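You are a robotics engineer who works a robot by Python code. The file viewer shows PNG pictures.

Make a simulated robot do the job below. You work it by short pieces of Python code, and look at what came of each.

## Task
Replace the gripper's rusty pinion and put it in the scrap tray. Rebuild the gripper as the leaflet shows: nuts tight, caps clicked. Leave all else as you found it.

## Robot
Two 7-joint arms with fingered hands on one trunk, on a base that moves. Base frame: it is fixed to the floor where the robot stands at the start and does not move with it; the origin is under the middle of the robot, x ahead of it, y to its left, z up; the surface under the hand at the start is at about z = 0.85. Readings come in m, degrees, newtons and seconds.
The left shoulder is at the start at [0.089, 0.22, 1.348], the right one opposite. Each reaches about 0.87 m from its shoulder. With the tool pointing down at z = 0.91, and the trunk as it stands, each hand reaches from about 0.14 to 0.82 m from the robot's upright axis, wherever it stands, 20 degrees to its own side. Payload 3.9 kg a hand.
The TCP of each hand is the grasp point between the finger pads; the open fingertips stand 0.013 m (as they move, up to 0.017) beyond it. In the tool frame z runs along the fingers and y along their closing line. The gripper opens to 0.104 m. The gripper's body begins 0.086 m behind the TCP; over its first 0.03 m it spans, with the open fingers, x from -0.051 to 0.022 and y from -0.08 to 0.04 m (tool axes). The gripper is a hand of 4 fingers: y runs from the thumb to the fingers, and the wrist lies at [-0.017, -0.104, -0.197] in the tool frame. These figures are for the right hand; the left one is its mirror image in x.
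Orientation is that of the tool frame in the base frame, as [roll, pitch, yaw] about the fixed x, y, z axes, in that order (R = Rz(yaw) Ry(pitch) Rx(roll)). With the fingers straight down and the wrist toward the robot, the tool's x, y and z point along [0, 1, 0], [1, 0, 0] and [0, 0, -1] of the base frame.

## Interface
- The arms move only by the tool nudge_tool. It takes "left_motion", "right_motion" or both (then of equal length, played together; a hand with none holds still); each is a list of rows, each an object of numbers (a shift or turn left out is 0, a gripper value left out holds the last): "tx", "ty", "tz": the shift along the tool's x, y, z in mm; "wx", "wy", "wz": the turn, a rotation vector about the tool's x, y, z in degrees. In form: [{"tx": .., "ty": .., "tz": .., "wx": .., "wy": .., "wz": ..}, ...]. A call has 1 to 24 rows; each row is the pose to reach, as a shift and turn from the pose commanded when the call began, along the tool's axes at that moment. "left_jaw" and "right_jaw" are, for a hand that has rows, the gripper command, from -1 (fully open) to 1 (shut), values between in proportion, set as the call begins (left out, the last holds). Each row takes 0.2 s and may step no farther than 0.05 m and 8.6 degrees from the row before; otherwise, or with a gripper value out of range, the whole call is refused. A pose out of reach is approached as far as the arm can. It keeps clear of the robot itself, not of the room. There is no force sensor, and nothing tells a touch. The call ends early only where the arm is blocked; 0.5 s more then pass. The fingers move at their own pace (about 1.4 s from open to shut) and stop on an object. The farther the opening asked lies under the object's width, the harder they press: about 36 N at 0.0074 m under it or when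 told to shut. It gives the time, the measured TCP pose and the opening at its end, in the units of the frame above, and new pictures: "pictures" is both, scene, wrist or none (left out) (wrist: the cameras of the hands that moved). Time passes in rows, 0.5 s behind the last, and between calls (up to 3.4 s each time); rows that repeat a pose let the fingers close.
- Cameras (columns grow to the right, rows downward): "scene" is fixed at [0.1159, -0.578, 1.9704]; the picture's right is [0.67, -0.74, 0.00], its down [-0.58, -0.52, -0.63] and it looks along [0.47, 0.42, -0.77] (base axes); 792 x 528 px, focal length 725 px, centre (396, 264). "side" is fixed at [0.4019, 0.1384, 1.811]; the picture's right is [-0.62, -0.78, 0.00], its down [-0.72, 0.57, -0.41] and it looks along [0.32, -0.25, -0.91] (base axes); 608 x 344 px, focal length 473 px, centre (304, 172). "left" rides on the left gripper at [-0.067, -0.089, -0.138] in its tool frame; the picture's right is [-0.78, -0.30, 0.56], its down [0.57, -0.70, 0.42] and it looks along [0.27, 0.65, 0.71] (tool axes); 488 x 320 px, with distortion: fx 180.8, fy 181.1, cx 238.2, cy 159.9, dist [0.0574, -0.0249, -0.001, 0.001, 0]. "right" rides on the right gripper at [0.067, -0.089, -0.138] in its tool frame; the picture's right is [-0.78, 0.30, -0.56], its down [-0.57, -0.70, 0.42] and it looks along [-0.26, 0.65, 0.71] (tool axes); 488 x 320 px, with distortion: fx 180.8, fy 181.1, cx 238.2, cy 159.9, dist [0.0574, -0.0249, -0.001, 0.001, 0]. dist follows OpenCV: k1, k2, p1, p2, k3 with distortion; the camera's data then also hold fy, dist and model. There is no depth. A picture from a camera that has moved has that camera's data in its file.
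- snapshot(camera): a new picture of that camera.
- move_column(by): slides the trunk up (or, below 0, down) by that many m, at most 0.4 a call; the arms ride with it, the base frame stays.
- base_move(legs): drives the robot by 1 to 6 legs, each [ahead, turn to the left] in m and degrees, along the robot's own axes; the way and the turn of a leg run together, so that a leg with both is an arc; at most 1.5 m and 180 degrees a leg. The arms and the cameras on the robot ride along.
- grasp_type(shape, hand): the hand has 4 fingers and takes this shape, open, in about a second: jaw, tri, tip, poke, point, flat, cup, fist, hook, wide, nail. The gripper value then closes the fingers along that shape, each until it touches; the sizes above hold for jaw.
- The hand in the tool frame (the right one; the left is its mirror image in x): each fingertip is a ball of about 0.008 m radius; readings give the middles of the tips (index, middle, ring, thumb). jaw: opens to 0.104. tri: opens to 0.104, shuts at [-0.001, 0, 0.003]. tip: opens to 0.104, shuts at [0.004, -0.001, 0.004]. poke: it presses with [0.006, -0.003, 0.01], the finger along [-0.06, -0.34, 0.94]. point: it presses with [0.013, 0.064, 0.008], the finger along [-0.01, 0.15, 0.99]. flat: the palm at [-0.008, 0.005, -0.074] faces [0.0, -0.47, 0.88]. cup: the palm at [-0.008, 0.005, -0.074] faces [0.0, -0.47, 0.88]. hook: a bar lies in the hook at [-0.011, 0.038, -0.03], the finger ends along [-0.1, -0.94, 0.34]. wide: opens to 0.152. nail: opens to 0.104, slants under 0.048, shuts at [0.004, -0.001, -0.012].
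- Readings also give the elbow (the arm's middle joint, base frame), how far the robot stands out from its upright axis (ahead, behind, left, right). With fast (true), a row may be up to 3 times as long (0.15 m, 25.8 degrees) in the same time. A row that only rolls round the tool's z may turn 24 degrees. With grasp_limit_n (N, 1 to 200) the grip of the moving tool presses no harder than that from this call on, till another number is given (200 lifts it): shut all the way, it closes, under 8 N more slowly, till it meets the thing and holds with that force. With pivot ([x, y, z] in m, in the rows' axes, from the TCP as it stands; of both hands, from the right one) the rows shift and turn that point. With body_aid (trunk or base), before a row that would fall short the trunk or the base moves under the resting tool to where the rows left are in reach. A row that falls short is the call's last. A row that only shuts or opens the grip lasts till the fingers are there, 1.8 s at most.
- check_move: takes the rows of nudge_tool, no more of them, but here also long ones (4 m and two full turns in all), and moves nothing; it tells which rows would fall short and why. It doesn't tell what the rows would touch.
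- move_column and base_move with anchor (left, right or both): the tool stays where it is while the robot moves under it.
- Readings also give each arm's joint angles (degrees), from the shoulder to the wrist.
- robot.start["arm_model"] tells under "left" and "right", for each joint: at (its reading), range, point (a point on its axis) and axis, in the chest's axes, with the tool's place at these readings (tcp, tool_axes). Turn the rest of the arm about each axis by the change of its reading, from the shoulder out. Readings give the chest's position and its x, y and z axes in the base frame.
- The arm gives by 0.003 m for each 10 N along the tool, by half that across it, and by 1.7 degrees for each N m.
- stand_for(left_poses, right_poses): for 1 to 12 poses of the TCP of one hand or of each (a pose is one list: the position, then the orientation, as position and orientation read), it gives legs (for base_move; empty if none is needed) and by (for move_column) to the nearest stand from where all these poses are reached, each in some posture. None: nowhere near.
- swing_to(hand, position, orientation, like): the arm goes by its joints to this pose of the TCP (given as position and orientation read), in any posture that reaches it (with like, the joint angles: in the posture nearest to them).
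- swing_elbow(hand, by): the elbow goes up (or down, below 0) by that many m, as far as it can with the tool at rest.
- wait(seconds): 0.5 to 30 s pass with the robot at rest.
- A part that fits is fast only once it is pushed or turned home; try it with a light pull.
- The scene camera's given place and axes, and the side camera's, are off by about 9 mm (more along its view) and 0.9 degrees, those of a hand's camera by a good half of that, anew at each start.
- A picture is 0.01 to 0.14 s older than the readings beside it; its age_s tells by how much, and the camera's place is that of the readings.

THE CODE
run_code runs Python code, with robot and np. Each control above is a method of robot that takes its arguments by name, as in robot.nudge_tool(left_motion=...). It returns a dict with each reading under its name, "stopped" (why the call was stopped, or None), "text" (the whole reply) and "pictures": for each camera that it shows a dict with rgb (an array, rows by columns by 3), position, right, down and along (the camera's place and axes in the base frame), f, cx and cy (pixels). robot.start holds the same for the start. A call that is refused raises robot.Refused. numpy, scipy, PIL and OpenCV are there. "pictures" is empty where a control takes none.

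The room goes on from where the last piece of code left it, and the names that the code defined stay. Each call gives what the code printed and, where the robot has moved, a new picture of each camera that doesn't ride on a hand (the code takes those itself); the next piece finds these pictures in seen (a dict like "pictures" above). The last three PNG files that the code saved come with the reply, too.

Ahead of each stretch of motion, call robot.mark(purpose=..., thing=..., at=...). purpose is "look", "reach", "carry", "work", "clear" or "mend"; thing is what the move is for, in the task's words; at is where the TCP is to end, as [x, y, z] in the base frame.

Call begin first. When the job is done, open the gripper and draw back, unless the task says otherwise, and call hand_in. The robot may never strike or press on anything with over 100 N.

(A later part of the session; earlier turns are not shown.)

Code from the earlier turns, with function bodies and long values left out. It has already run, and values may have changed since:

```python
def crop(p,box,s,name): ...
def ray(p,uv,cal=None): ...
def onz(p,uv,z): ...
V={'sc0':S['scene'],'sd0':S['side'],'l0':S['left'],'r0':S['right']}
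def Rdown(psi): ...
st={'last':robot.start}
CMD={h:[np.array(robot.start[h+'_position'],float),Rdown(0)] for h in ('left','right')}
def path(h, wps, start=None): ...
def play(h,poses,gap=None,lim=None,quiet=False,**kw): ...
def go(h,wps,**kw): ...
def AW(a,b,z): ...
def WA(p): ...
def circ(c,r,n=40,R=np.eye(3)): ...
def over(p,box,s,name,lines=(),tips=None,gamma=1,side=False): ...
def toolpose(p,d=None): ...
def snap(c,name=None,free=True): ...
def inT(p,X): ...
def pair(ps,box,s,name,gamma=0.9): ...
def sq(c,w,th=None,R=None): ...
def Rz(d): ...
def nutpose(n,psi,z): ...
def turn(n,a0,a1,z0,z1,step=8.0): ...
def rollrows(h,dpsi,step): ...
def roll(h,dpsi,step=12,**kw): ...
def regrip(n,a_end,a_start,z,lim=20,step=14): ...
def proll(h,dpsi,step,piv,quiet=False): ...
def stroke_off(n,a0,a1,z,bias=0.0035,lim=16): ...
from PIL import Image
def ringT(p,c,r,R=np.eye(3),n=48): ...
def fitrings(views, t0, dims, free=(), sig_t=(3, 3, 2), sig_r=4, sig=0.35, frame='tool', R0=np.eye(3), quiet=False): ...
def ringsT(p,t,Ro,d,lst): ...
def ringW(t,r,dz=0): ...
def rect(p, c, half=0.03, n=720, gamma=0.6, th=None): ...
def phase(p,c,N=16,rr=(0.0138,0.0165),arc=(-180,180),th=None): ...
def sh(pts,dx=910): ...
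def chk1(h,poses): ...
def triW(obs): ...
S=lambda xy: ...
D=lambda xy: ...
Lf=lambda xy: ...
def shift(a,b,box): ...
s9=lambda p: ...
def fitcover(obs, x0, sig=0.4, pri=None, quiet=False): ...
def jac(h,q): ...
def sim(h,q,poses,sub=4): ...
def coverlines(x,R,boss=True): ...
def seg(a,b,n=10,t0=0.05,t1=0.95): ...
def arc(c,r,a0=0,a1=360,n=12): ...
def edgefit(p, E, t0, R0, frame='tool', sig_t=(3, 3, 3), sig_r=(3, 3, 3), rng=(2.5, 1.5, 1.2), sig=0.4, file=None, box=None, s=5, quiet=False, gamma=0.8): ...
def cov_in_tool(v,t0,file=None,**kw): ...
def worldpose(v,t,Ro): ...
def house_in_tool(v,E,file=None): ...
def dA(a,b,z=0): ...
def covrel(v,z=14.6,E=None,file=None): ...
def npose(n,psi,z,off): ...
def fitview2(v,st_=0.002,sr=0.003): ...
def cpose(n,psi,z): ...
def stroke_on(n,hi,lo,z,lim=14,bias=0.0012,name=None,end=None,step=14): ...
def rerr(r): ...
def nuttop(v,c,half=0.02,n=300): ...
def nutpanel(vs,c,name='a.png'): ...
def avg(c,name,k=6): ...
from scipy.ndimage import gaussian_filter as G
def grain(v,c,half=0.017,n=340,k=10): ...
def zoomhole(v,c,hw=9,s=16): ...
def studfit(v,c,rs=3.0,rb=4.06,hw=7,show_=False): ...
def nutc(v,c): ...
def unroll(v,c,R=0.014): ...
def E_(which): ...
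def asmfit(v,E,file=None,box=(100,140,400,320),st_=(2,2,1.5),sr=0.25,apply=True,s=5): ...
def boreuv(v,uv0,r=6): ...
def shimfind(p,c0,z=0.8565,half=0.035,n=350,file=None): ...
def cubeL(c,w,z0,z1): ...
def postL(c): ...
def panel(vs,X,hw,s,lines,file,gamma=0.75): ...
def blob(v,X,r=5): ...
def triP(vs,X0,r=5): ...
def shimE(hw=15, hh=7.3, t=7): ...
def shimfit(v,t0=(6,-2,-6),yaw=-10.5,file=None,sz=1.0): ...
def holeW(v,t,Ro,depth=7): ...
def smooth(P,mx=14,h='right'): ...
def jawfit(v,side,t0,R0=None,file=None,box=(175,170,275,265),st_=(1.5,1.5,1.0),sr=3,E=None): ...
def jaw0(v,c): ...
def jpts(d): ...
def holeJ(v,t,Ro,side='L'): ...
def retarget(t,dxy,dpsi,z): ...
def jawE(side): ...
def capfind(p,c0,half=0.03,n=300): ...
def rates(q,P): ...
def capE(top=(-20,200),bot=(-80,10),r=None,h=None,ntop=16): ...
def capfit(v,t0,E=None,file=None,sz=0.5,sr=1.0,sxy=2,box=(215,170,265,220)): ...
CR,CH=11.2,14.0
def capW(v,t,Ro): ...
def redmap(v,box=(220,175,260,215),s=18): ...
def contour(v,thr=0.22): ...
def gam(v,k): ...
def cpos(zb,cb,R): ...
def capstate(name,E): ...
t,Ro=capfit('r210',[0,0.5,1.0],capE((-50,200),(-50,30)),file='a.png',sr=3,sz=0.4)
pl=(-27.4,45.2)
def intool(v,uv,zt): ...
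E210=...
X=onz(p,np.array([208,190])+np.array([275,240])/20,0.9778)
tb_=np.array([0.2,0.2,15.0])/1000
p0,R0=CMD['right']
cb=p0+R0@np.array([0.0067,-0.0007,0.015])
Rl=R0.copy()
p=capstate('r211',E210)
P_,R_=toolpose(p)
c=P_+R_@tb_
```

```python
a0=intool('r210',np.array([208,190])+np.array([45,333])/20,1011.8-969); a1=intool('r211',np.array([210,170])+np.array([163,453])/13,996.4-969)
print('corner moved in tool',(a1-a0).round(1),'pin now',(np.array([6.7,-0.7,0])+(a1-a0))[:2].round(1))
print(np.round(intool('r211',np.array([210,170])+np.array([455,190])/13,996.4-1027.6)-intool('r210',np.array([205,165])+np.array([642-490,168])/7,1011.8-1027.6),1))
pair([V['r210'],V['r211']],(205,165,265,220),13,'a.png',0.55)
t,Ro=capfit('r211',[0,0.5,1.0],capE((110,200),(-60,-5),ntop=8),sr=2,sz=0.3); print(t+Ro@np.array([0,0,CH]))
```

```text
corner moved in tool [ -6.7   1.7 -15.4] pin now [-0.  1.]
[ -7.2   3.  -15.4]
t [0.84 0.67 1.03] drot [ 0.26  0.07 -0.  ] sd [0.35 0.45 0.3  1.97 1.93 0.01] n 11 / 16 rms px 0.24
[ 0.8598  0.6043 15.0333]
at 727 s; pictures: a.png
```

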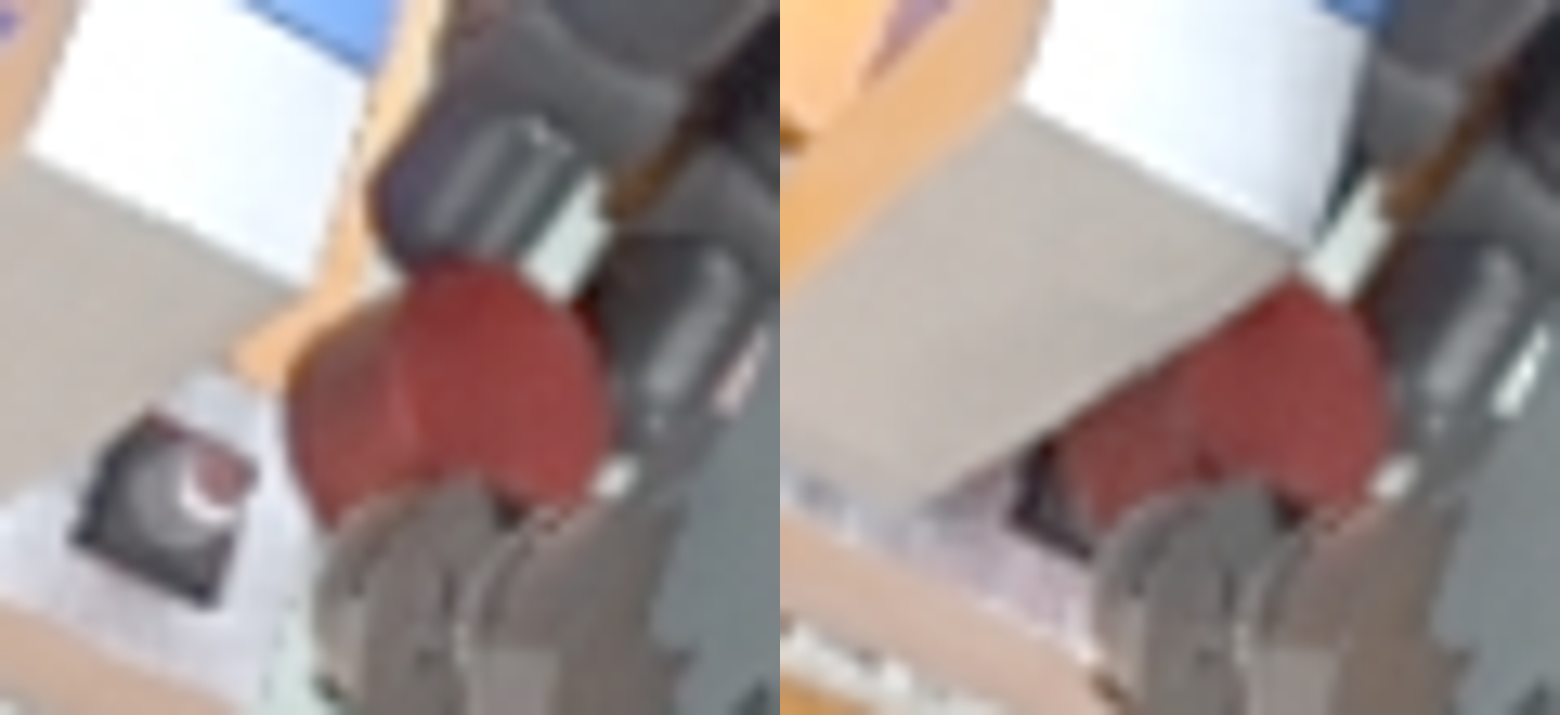

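```python
cb=cb+Rl@np.array([-0.0002,0.0004,0])
r=go('right',[(cpos(0.974,cb,Rl),Rl,0.0015)])
E212=E210[:24]+E210[37:]
def dzv(a,b,E=E212):
    pass
p=capstate('r212',E212); asmfit('r211',E212,st_=(1.5,1.5,1.5)); P_,R_=toolpose(V['r211']); print('   before',np.round(np.array(WA(P_+R_@tb_))*1000,1))
pair([V['r211'],p],(210,170,270,225),13,'a.png',0.55)
```

```text
t 728.1 right pos [ 0.5687 -0.1574  0.989 ] psi -101.2 | err mm [-1.1 -0.2  0. ] deg [ 0.1 -0.  -0.2] gap 0.0141 stopped None
   tips [[8.4, 16.4, 2.9], [-11.2, 10.6, 4.2], [-29.3, -4.4, -65.4], [-0.1, -15.1, 2.5]] q [102.5, 30.3, -122.5, 88.1, 103.9, -81.9, 168.0]
t [31.78 43.22 47.5 ] drot [0.02 0.08 0.05] sd [0.11 0.38 0.52 0.2  0.23 0.11] n 37 / 37 rms px 0.38
r212 d [ 0.7 -0.6 -0.2] [-0.    0.09  0.05]
   cap bottom A (if not slid) [-27.6  45.7 973.8]
t [31.17 45.08 55.48] drot [ 0.44 -0.08  0.16] sd [0.11 0.42 0.53 0.28 0.25 0.13] n 35 / 37 rms px 0.29
r211 d [ 0.5  1.  -0.9] [-0.45  0.01  0.16]
   before [-27.   47.7 981.3]
at 728 s; pictures: scene, side, a.png
```

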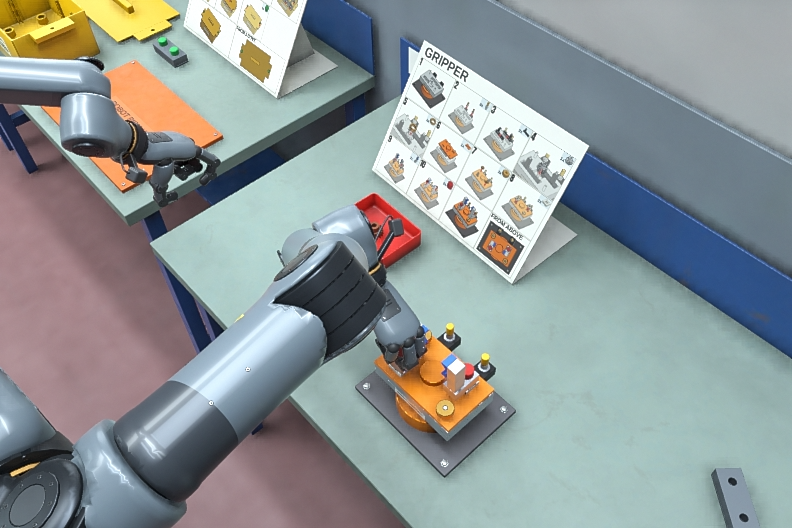

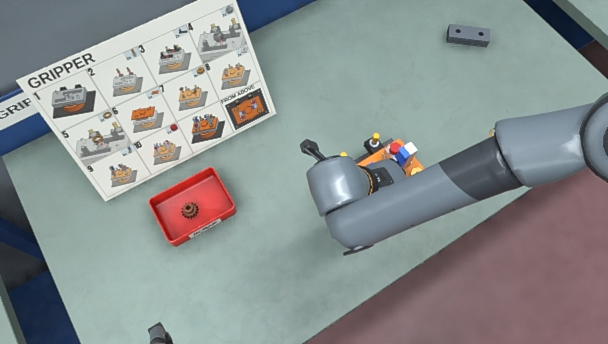

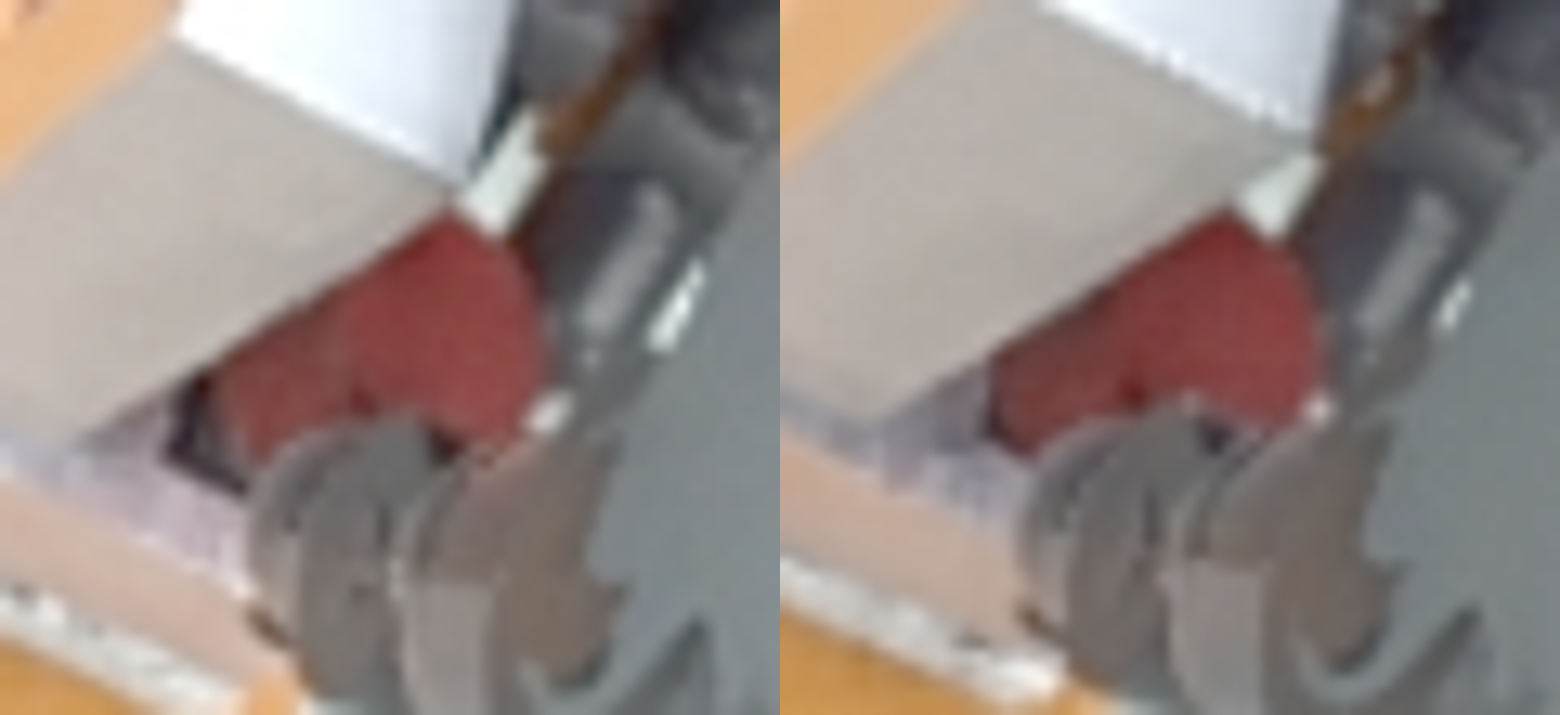

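```python
robot.mark(purpose='work',thing='left cap',at=[0.570,-0.157,0.984])
cb=cb+Rl@np.array([0.0002,0.0005,0])
r=play('right',[tuple(CMD['right'])]+path('right',[(cpos(0.9618,cb,Rl),Rl,0.0016)]),gap=0,lim=25)
p=capstate('r213',E212)
ok=0.9825<r['right_position'][2]<0.9868
if ok:
    r=go('right',[(cpos(0.970,cb,Rl),Rl,0.003),(cpos(0.9733,cb,Rl),Rl,0.0009)])
    p=capstate('r214',E212)
pair([V['r212'],V['r213'],p],(215,170,270,225),9,'a.png',0.55)
```

```text
t 730.1 right pos [ 0.5695 -0.1562  0.9852] psi -101.1 | err mm [-0.4  1.5  8.4] deg [-0.4 -0.2 -0.1] gap 0.0102 stopped None
   tips [[7.8, 14.8, 3.8], [-11.1, 10.3, 4.1], [-29.3, -4.4, -65.4], [-0.5, -15.1, 3.4]] q [101.7, 29.7, -122.5, 87.2, 103.4, -81.8, 168.0]
t [32.13 44.94 44.15] drot [ 0.28  0.05 -0.03] sd [0.11 0.41 0.51 0.23 0.22 0.12] n 37 / 37 rms px 0.30
r213 d [0.4 1.5 1.3] [-0.27  0.1  -0.03]
   cap bottom A (if not slid) [-27.9  47.7 969.8]
t 732.0 right pos [ 0.5689 -0.1573  0.9861] psi -101.1 | err mm [-1.   0.4 -2.2] deg [-0.1  0.1 -0.1] gap 0.0103 stopped None
   tips [[7.8, 14.8, 3.8], [-11.1, 10.3, 4.1], [-29.3, -4.4, -65.4], [-0.5, -15.1, 3.4]] q [102.1, 30.4, -122.3, 88.1, 103.5, -82.1, 168.1]
t [32.09 43.36 45.24] drot [ 0.26  0.15 -0.02] sd [0.11 0.41 0.51 0.24 0.26 0.12] n 37 / 37 rms px 0.31
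r214 d [ 0.8 -0.2 -0.3] [-0.23  0.2  -0.02]
   cap bottom A (if not slid) [-27.7  46.  971.3]
at 732 s; pictures: scene, side, a.png
```

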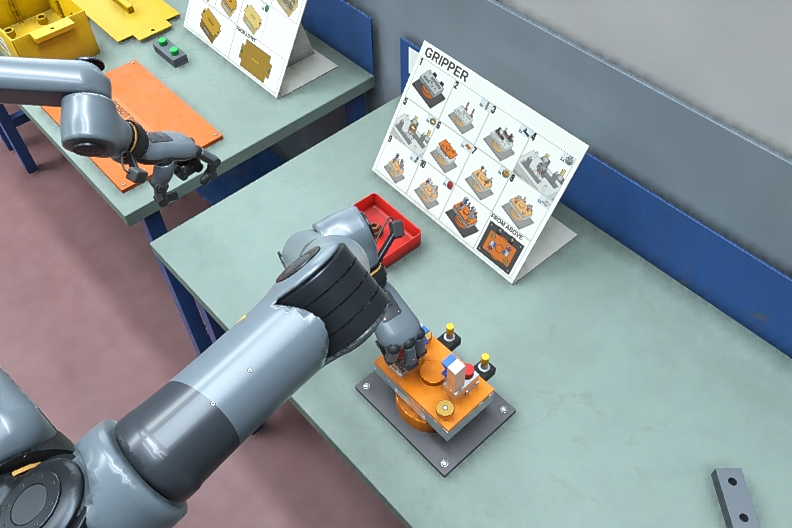

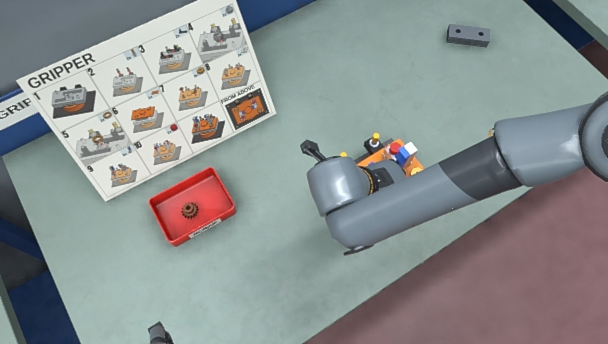

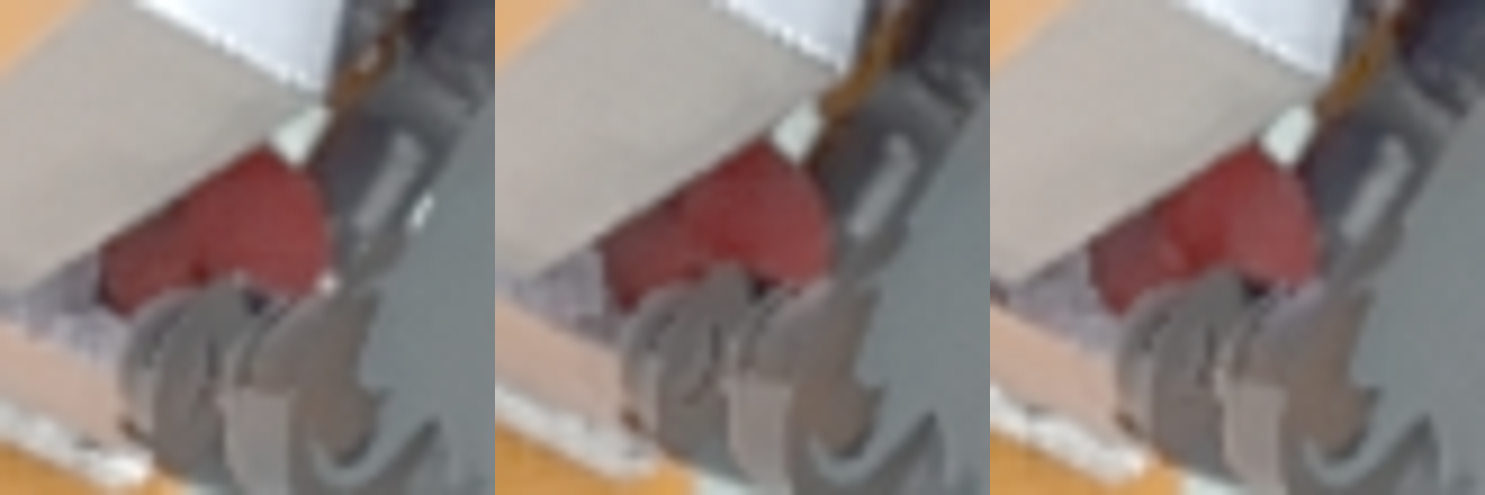

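```python
p0=cpos(0.971,cb,Rl)
P0=path('right',[(p0+[-0.003,0,0.025],Rl,0.009)],start=(p0,Rl))
P=path('right',[([0.548,-0.155,1.06],-97,0.02),([0.47,-0.22,1.10],-60,0.03),([0.42,-0.36,1.11],-25,0.03)],start=P0[-1])
print(rates(st['last']['right_joint angles'],P0+P)[1]); tx=chk1('right',P0+P); print(tx); assert tx.startswith('every')
robot.mark(purpose='clear',thing='left cap',at=[0.42,-0.36,1.11])
play('right',[(p0,Rl)]*4+P0,gap=0.034,lim=12,quiet=True); snap('right','r215')
play('right',P[:3],quiet=True); snap('right','r216')
play('right',P[3:],gap=0.09); snap('right','r217')
sc=snap('scene','sc_end'); sd=snap('side','sd_end')
print([k for k in V if k.startswith('s')][:6], robot.start['pictures'].keys())
pair([robot.start['pictures']['scene'],sc],(345,300,525,480),4.3,'a.png',1)
pair([robot.start['pictures']['side'],sd],(300,120,450,260),5.2,'b.png',1)
pair([V['r215'],V['r216'],V['r9']],(130,100,290,270),3.3,'c.png',0.8)
```

```text
n 16 end [132, 136, -157, 149, 33, -68, 75] min|q6| 68 max [7, 21, 9, 9, 11, 4, 23] sum 450
every row is in reach
t 740.0 right pos [ 0.4196 -0.3596  1.1105] psi -25.0 | err mm [-0.4  0.4  0.5] deg [-0.1 -0.   0. ] gap 0.0908 stopped None
   tips [[11.8, 52.0, 3.8], [-10.9, 53.3, 3.0], [-29.5, -6.9, -54.8], [-0.3, -53.7, 3.0]] q [-5.9, 25.0, 7.0, 143.9, 10.4, -105.1, 32.2]
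['sc0', 'sd0', 'sc6', 'sd6', 'sc14', 'sd14'] dict_keys(['scene', 'right', 'left', 'side'])
at 740 s; pictures: scene, side, a.png, b.png, c.png
```

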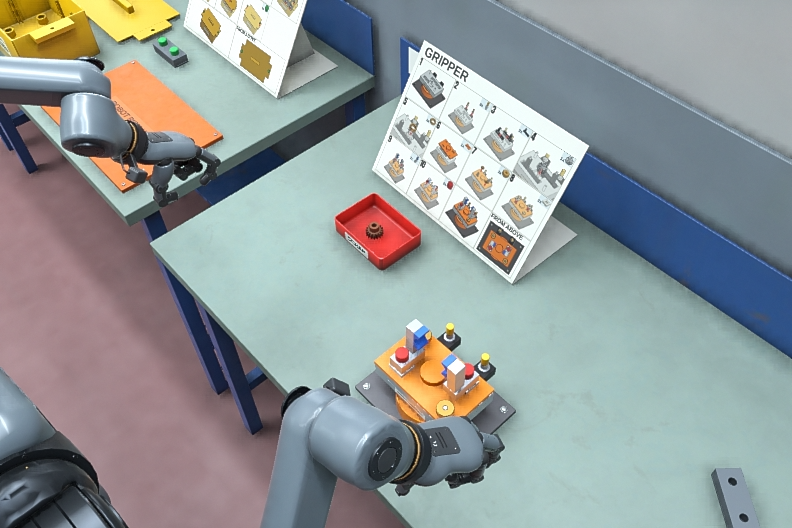

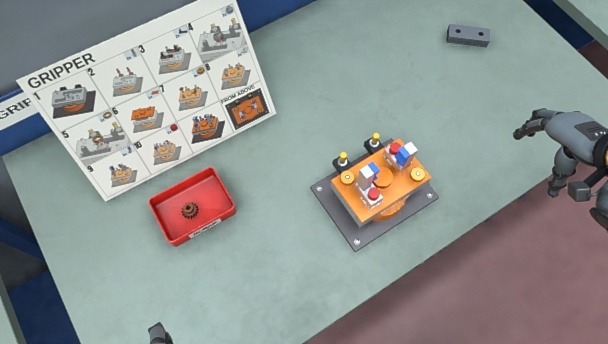

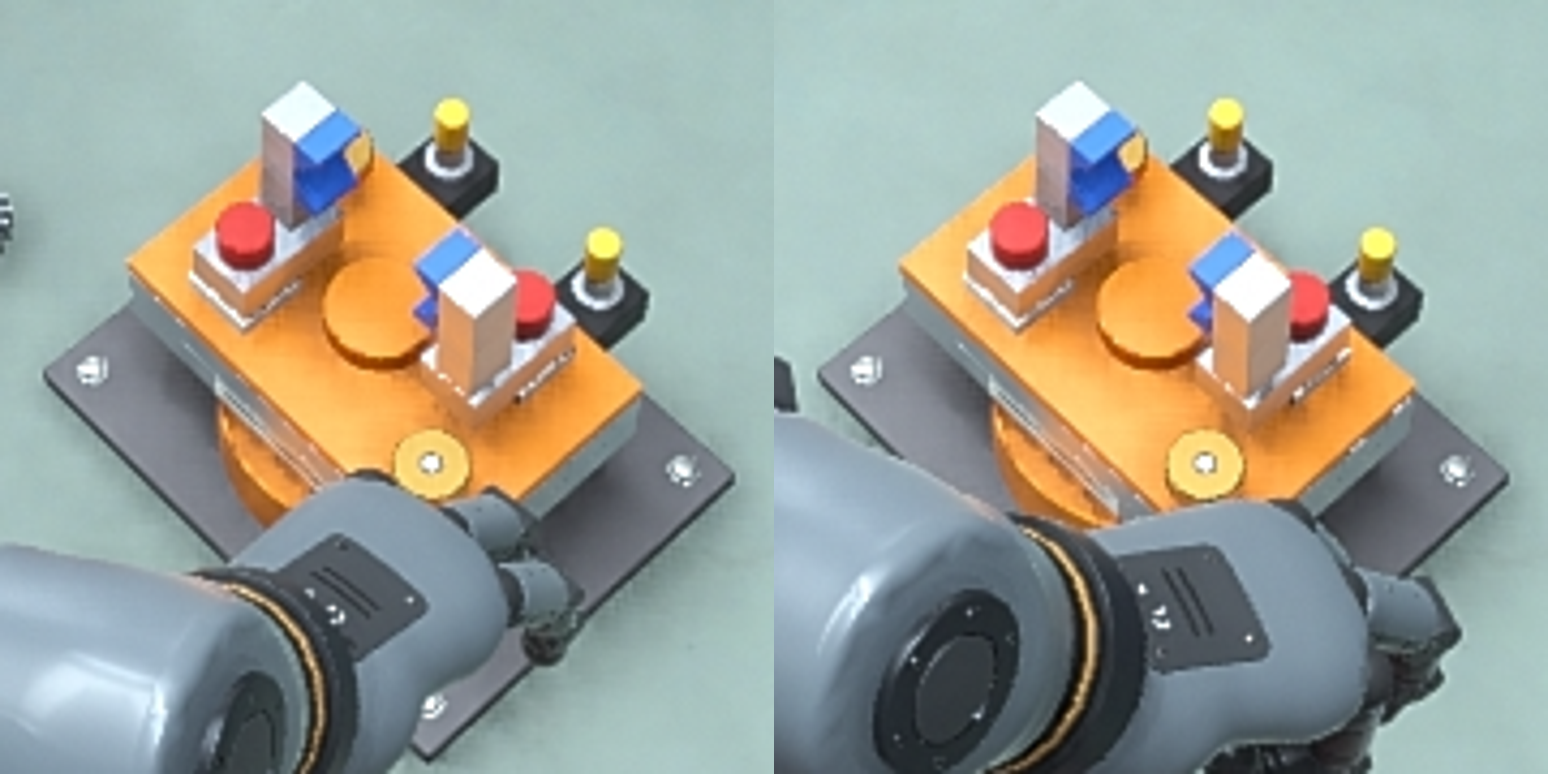

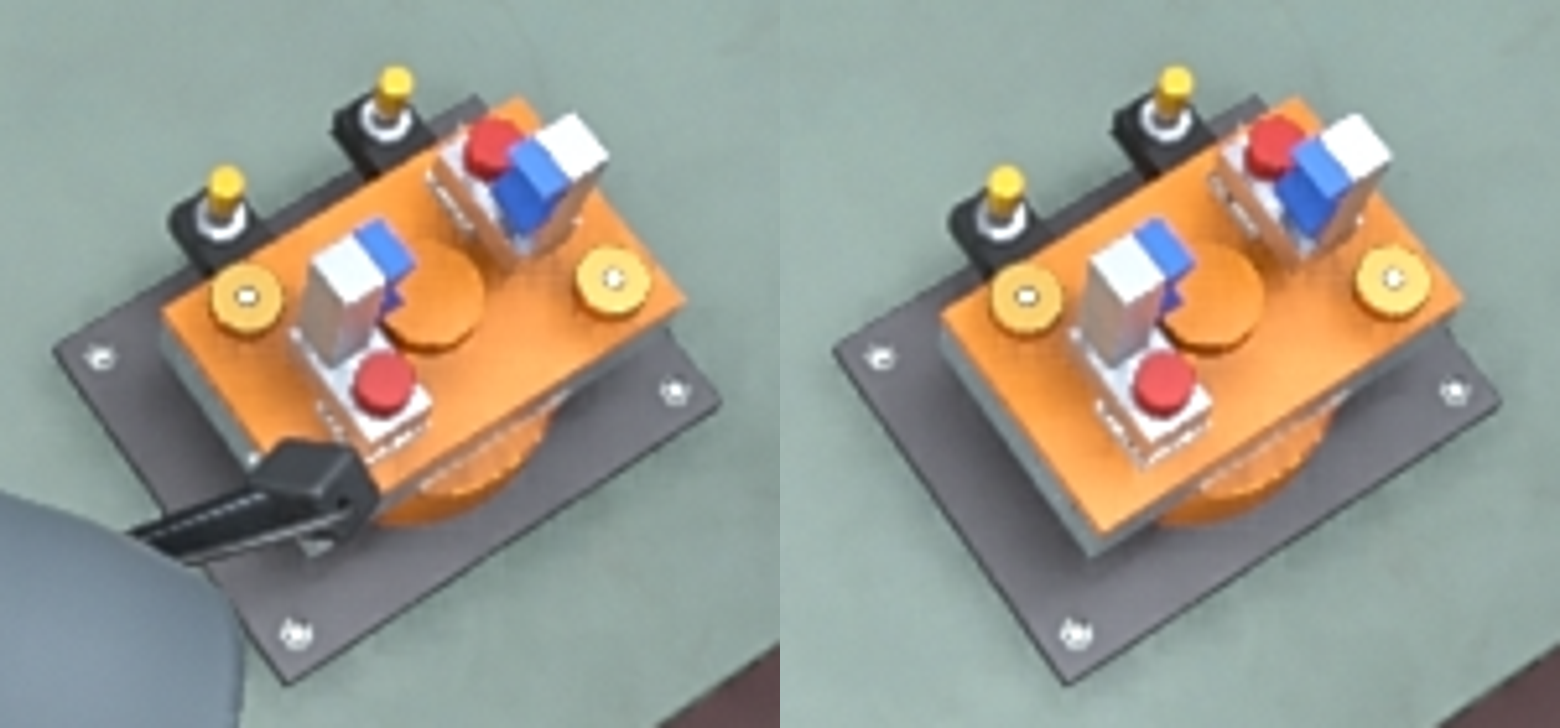

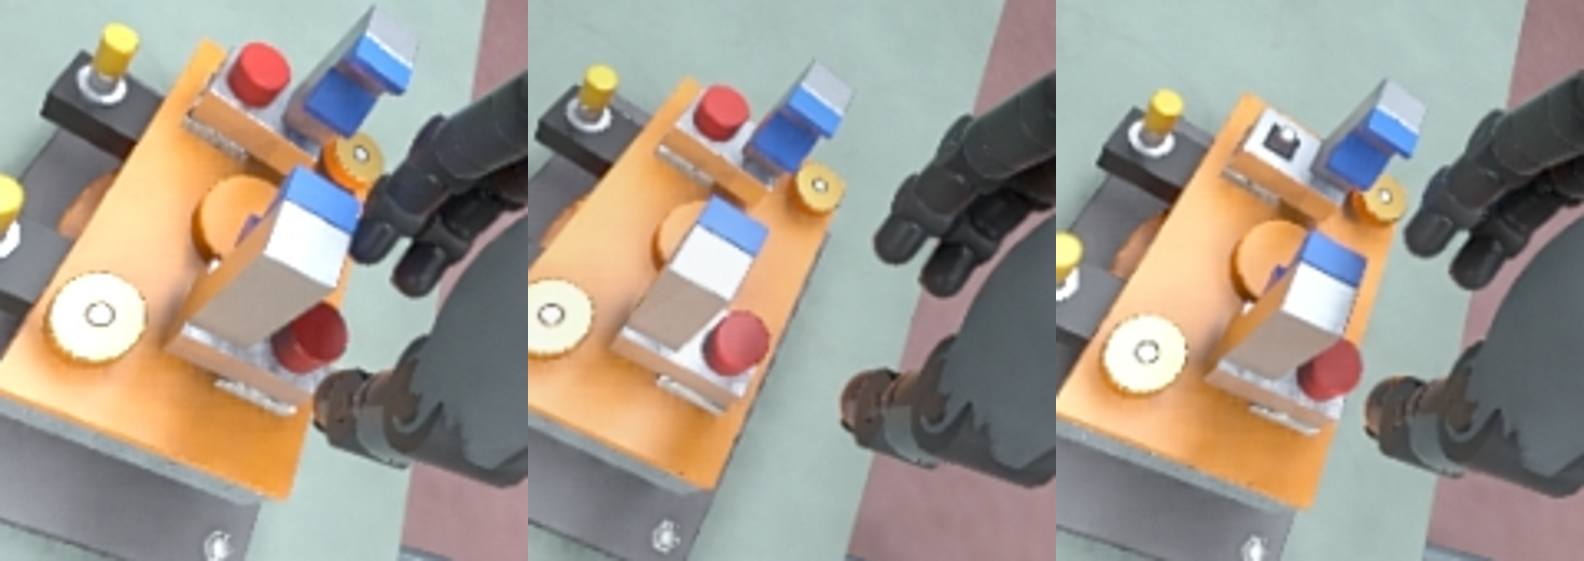

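```python
s0=robot.start['pictures']
def dif(a,b):
    A=G(a['rgb'].astype(float),(1,1,0)); B=G(b['rgb'].astype(float),(1,1,0)); B*=np.median(A,(0,1))/np.median(B,(0,1)); return np.clip(np.abs(A-B)*4,0,255).astype(np.uint8)
Image.fromarray(np.hstack([s0['scene']['rgb'],dif(s0['scene'],sc)])).save('a.png')
Image.fromarray(np.hstack([s0['side']['rgb'],dif(s0['side'],sd)])).save('b.png')
crop(sc,(325,140,565,295),6,'c.png')
print(st['last']['text'])
```

```text
clock: 740.0
left_position: [0.5215, 0.27, 1.0997]
left_orientation: [179.9, 0.1, 89.8]
left_finger_gap: 0.0406
left_shape: nail
left_fingertips: [[-0.0099, 0.0268, -0.012], [0.011, -0.0031, -0.0456], [0.0297, -0.007, -0.0542], [-0.0015, -0.0288, -0.0133]]
left_joint angles: [81.4, 97.8, -89.3, 117.5, -108.9, 45.2, -130.8]
left_elbow: [0.1664, 0.4902, 1.4154]
right_position: [0.4196, -0.3596, 1.1105]
right_orientation: [179.9, 0.1, 65.0]
right_finger_gap: 0.0908
right_shape: tri
right_fingertips: [[0.0118, 0.052, 0.0038], [-0.0109, 0.0533, 0.003], [-0.0295, -0.0069, -0.0548], [-0.0003, -0.0537, 0.003]]
right_joint angles: [-5.9, 25.0, 7.0, 143.9, 10.4, -105.1, 32.2]
right_elbow: [0.07, -0.3506, 1.0631]
right joints allow a turn about the tool's z of: [20.0, -250.0]
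trunk travel left (down, up): [-0.779, 0.161]
robot x, y, heading: [-0.0013, 0.0013, -0.1]
stands out: [0.589, 0.235, 0.565, 0.419]
chest position: [0.0009, 0.0002, 1.3265]
chest axes: [[1.0, 0.0, -0.0002], [0.0, 1.0, 0.0], [0.0002, 0.0, 1.0]]
at 740 s; pictures: a.png, b.png, c.png
```

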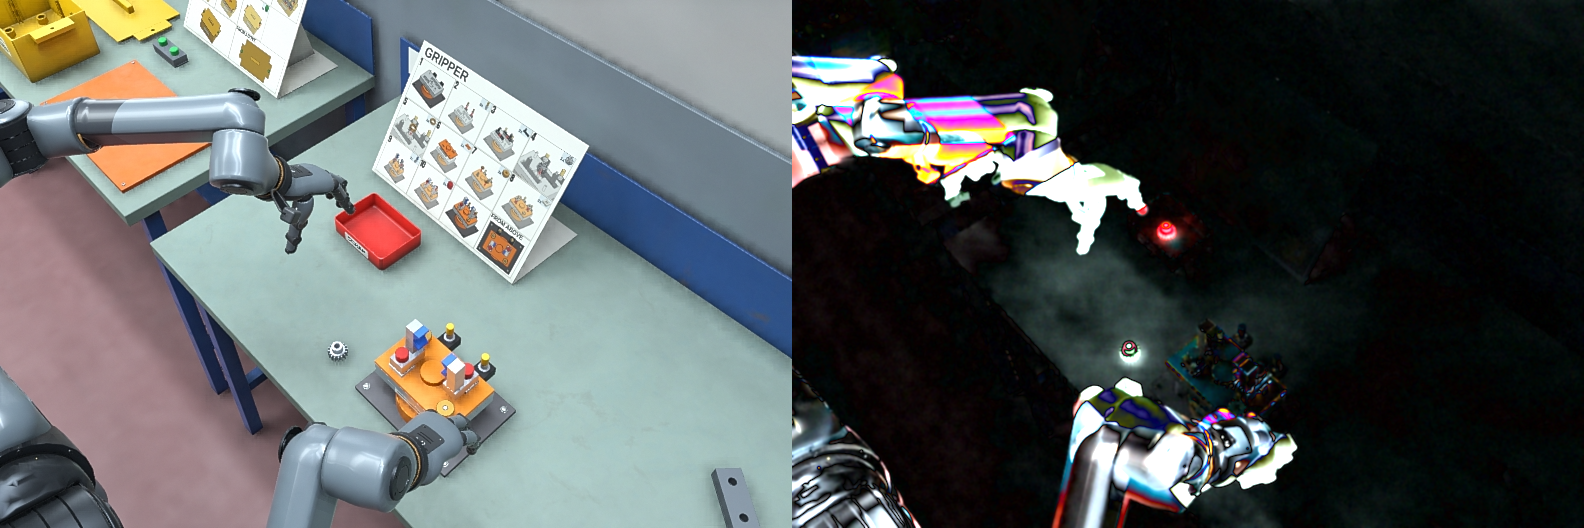

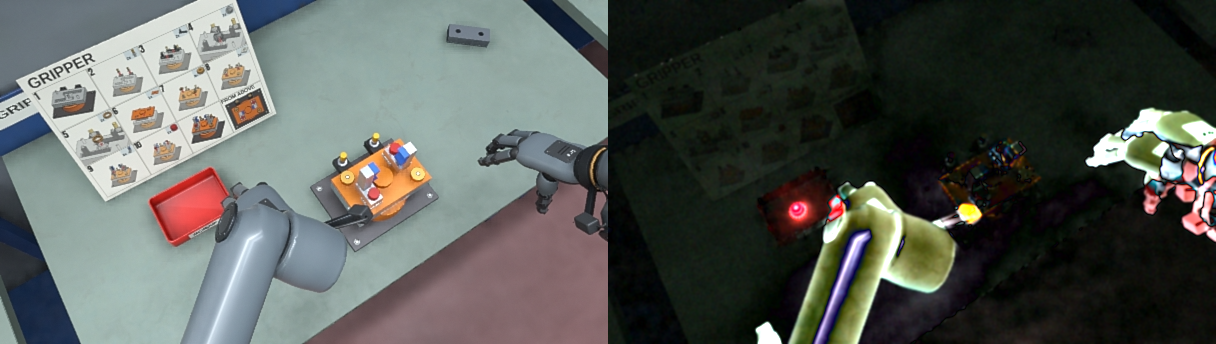

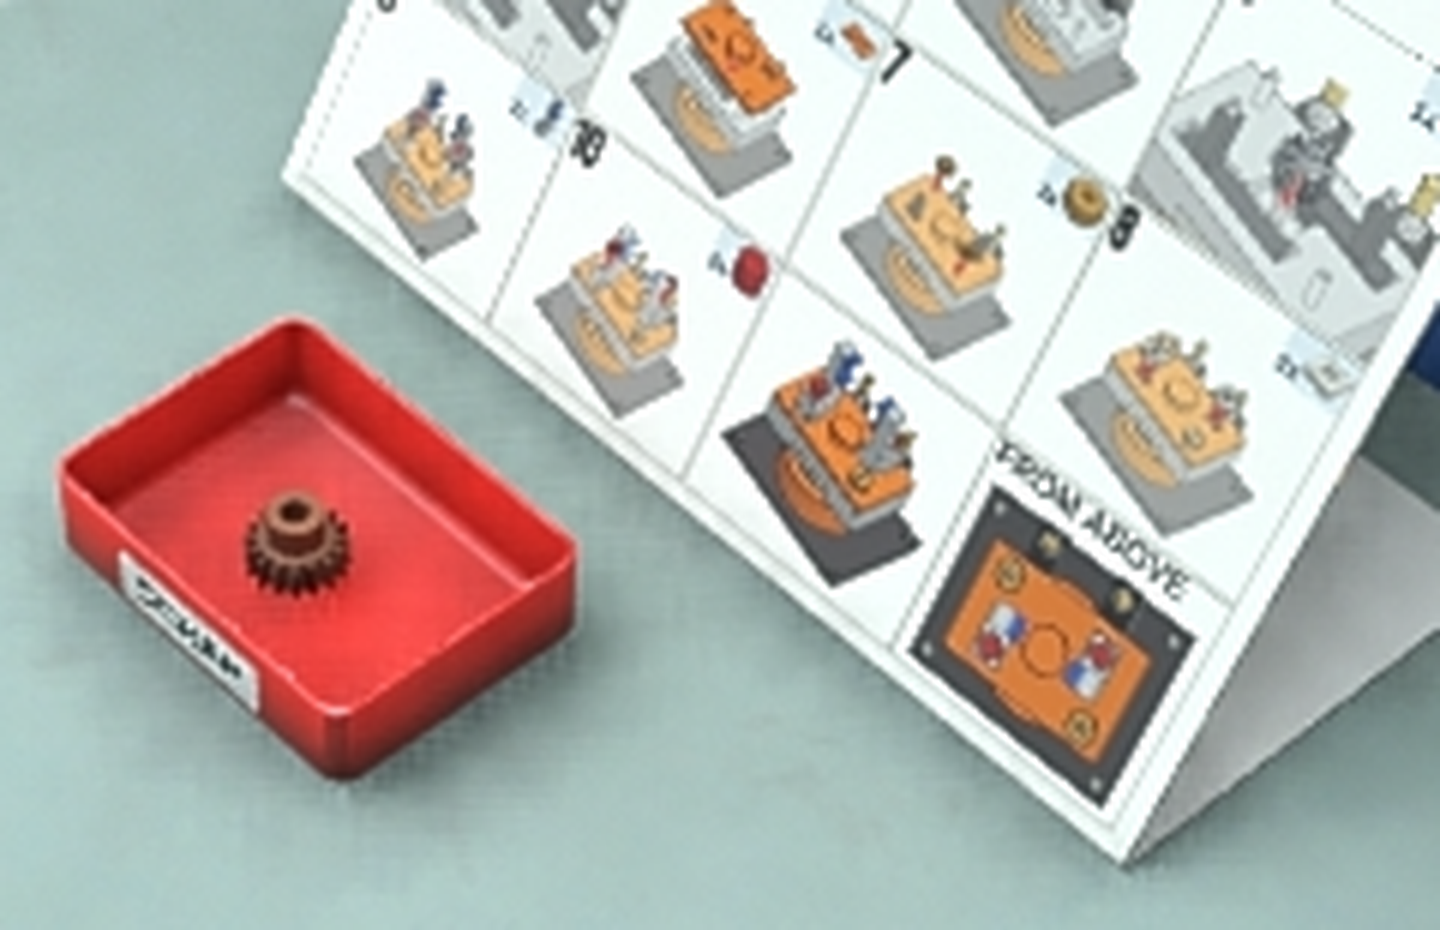

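Request:
hand_in()

```text
Handed in.
```

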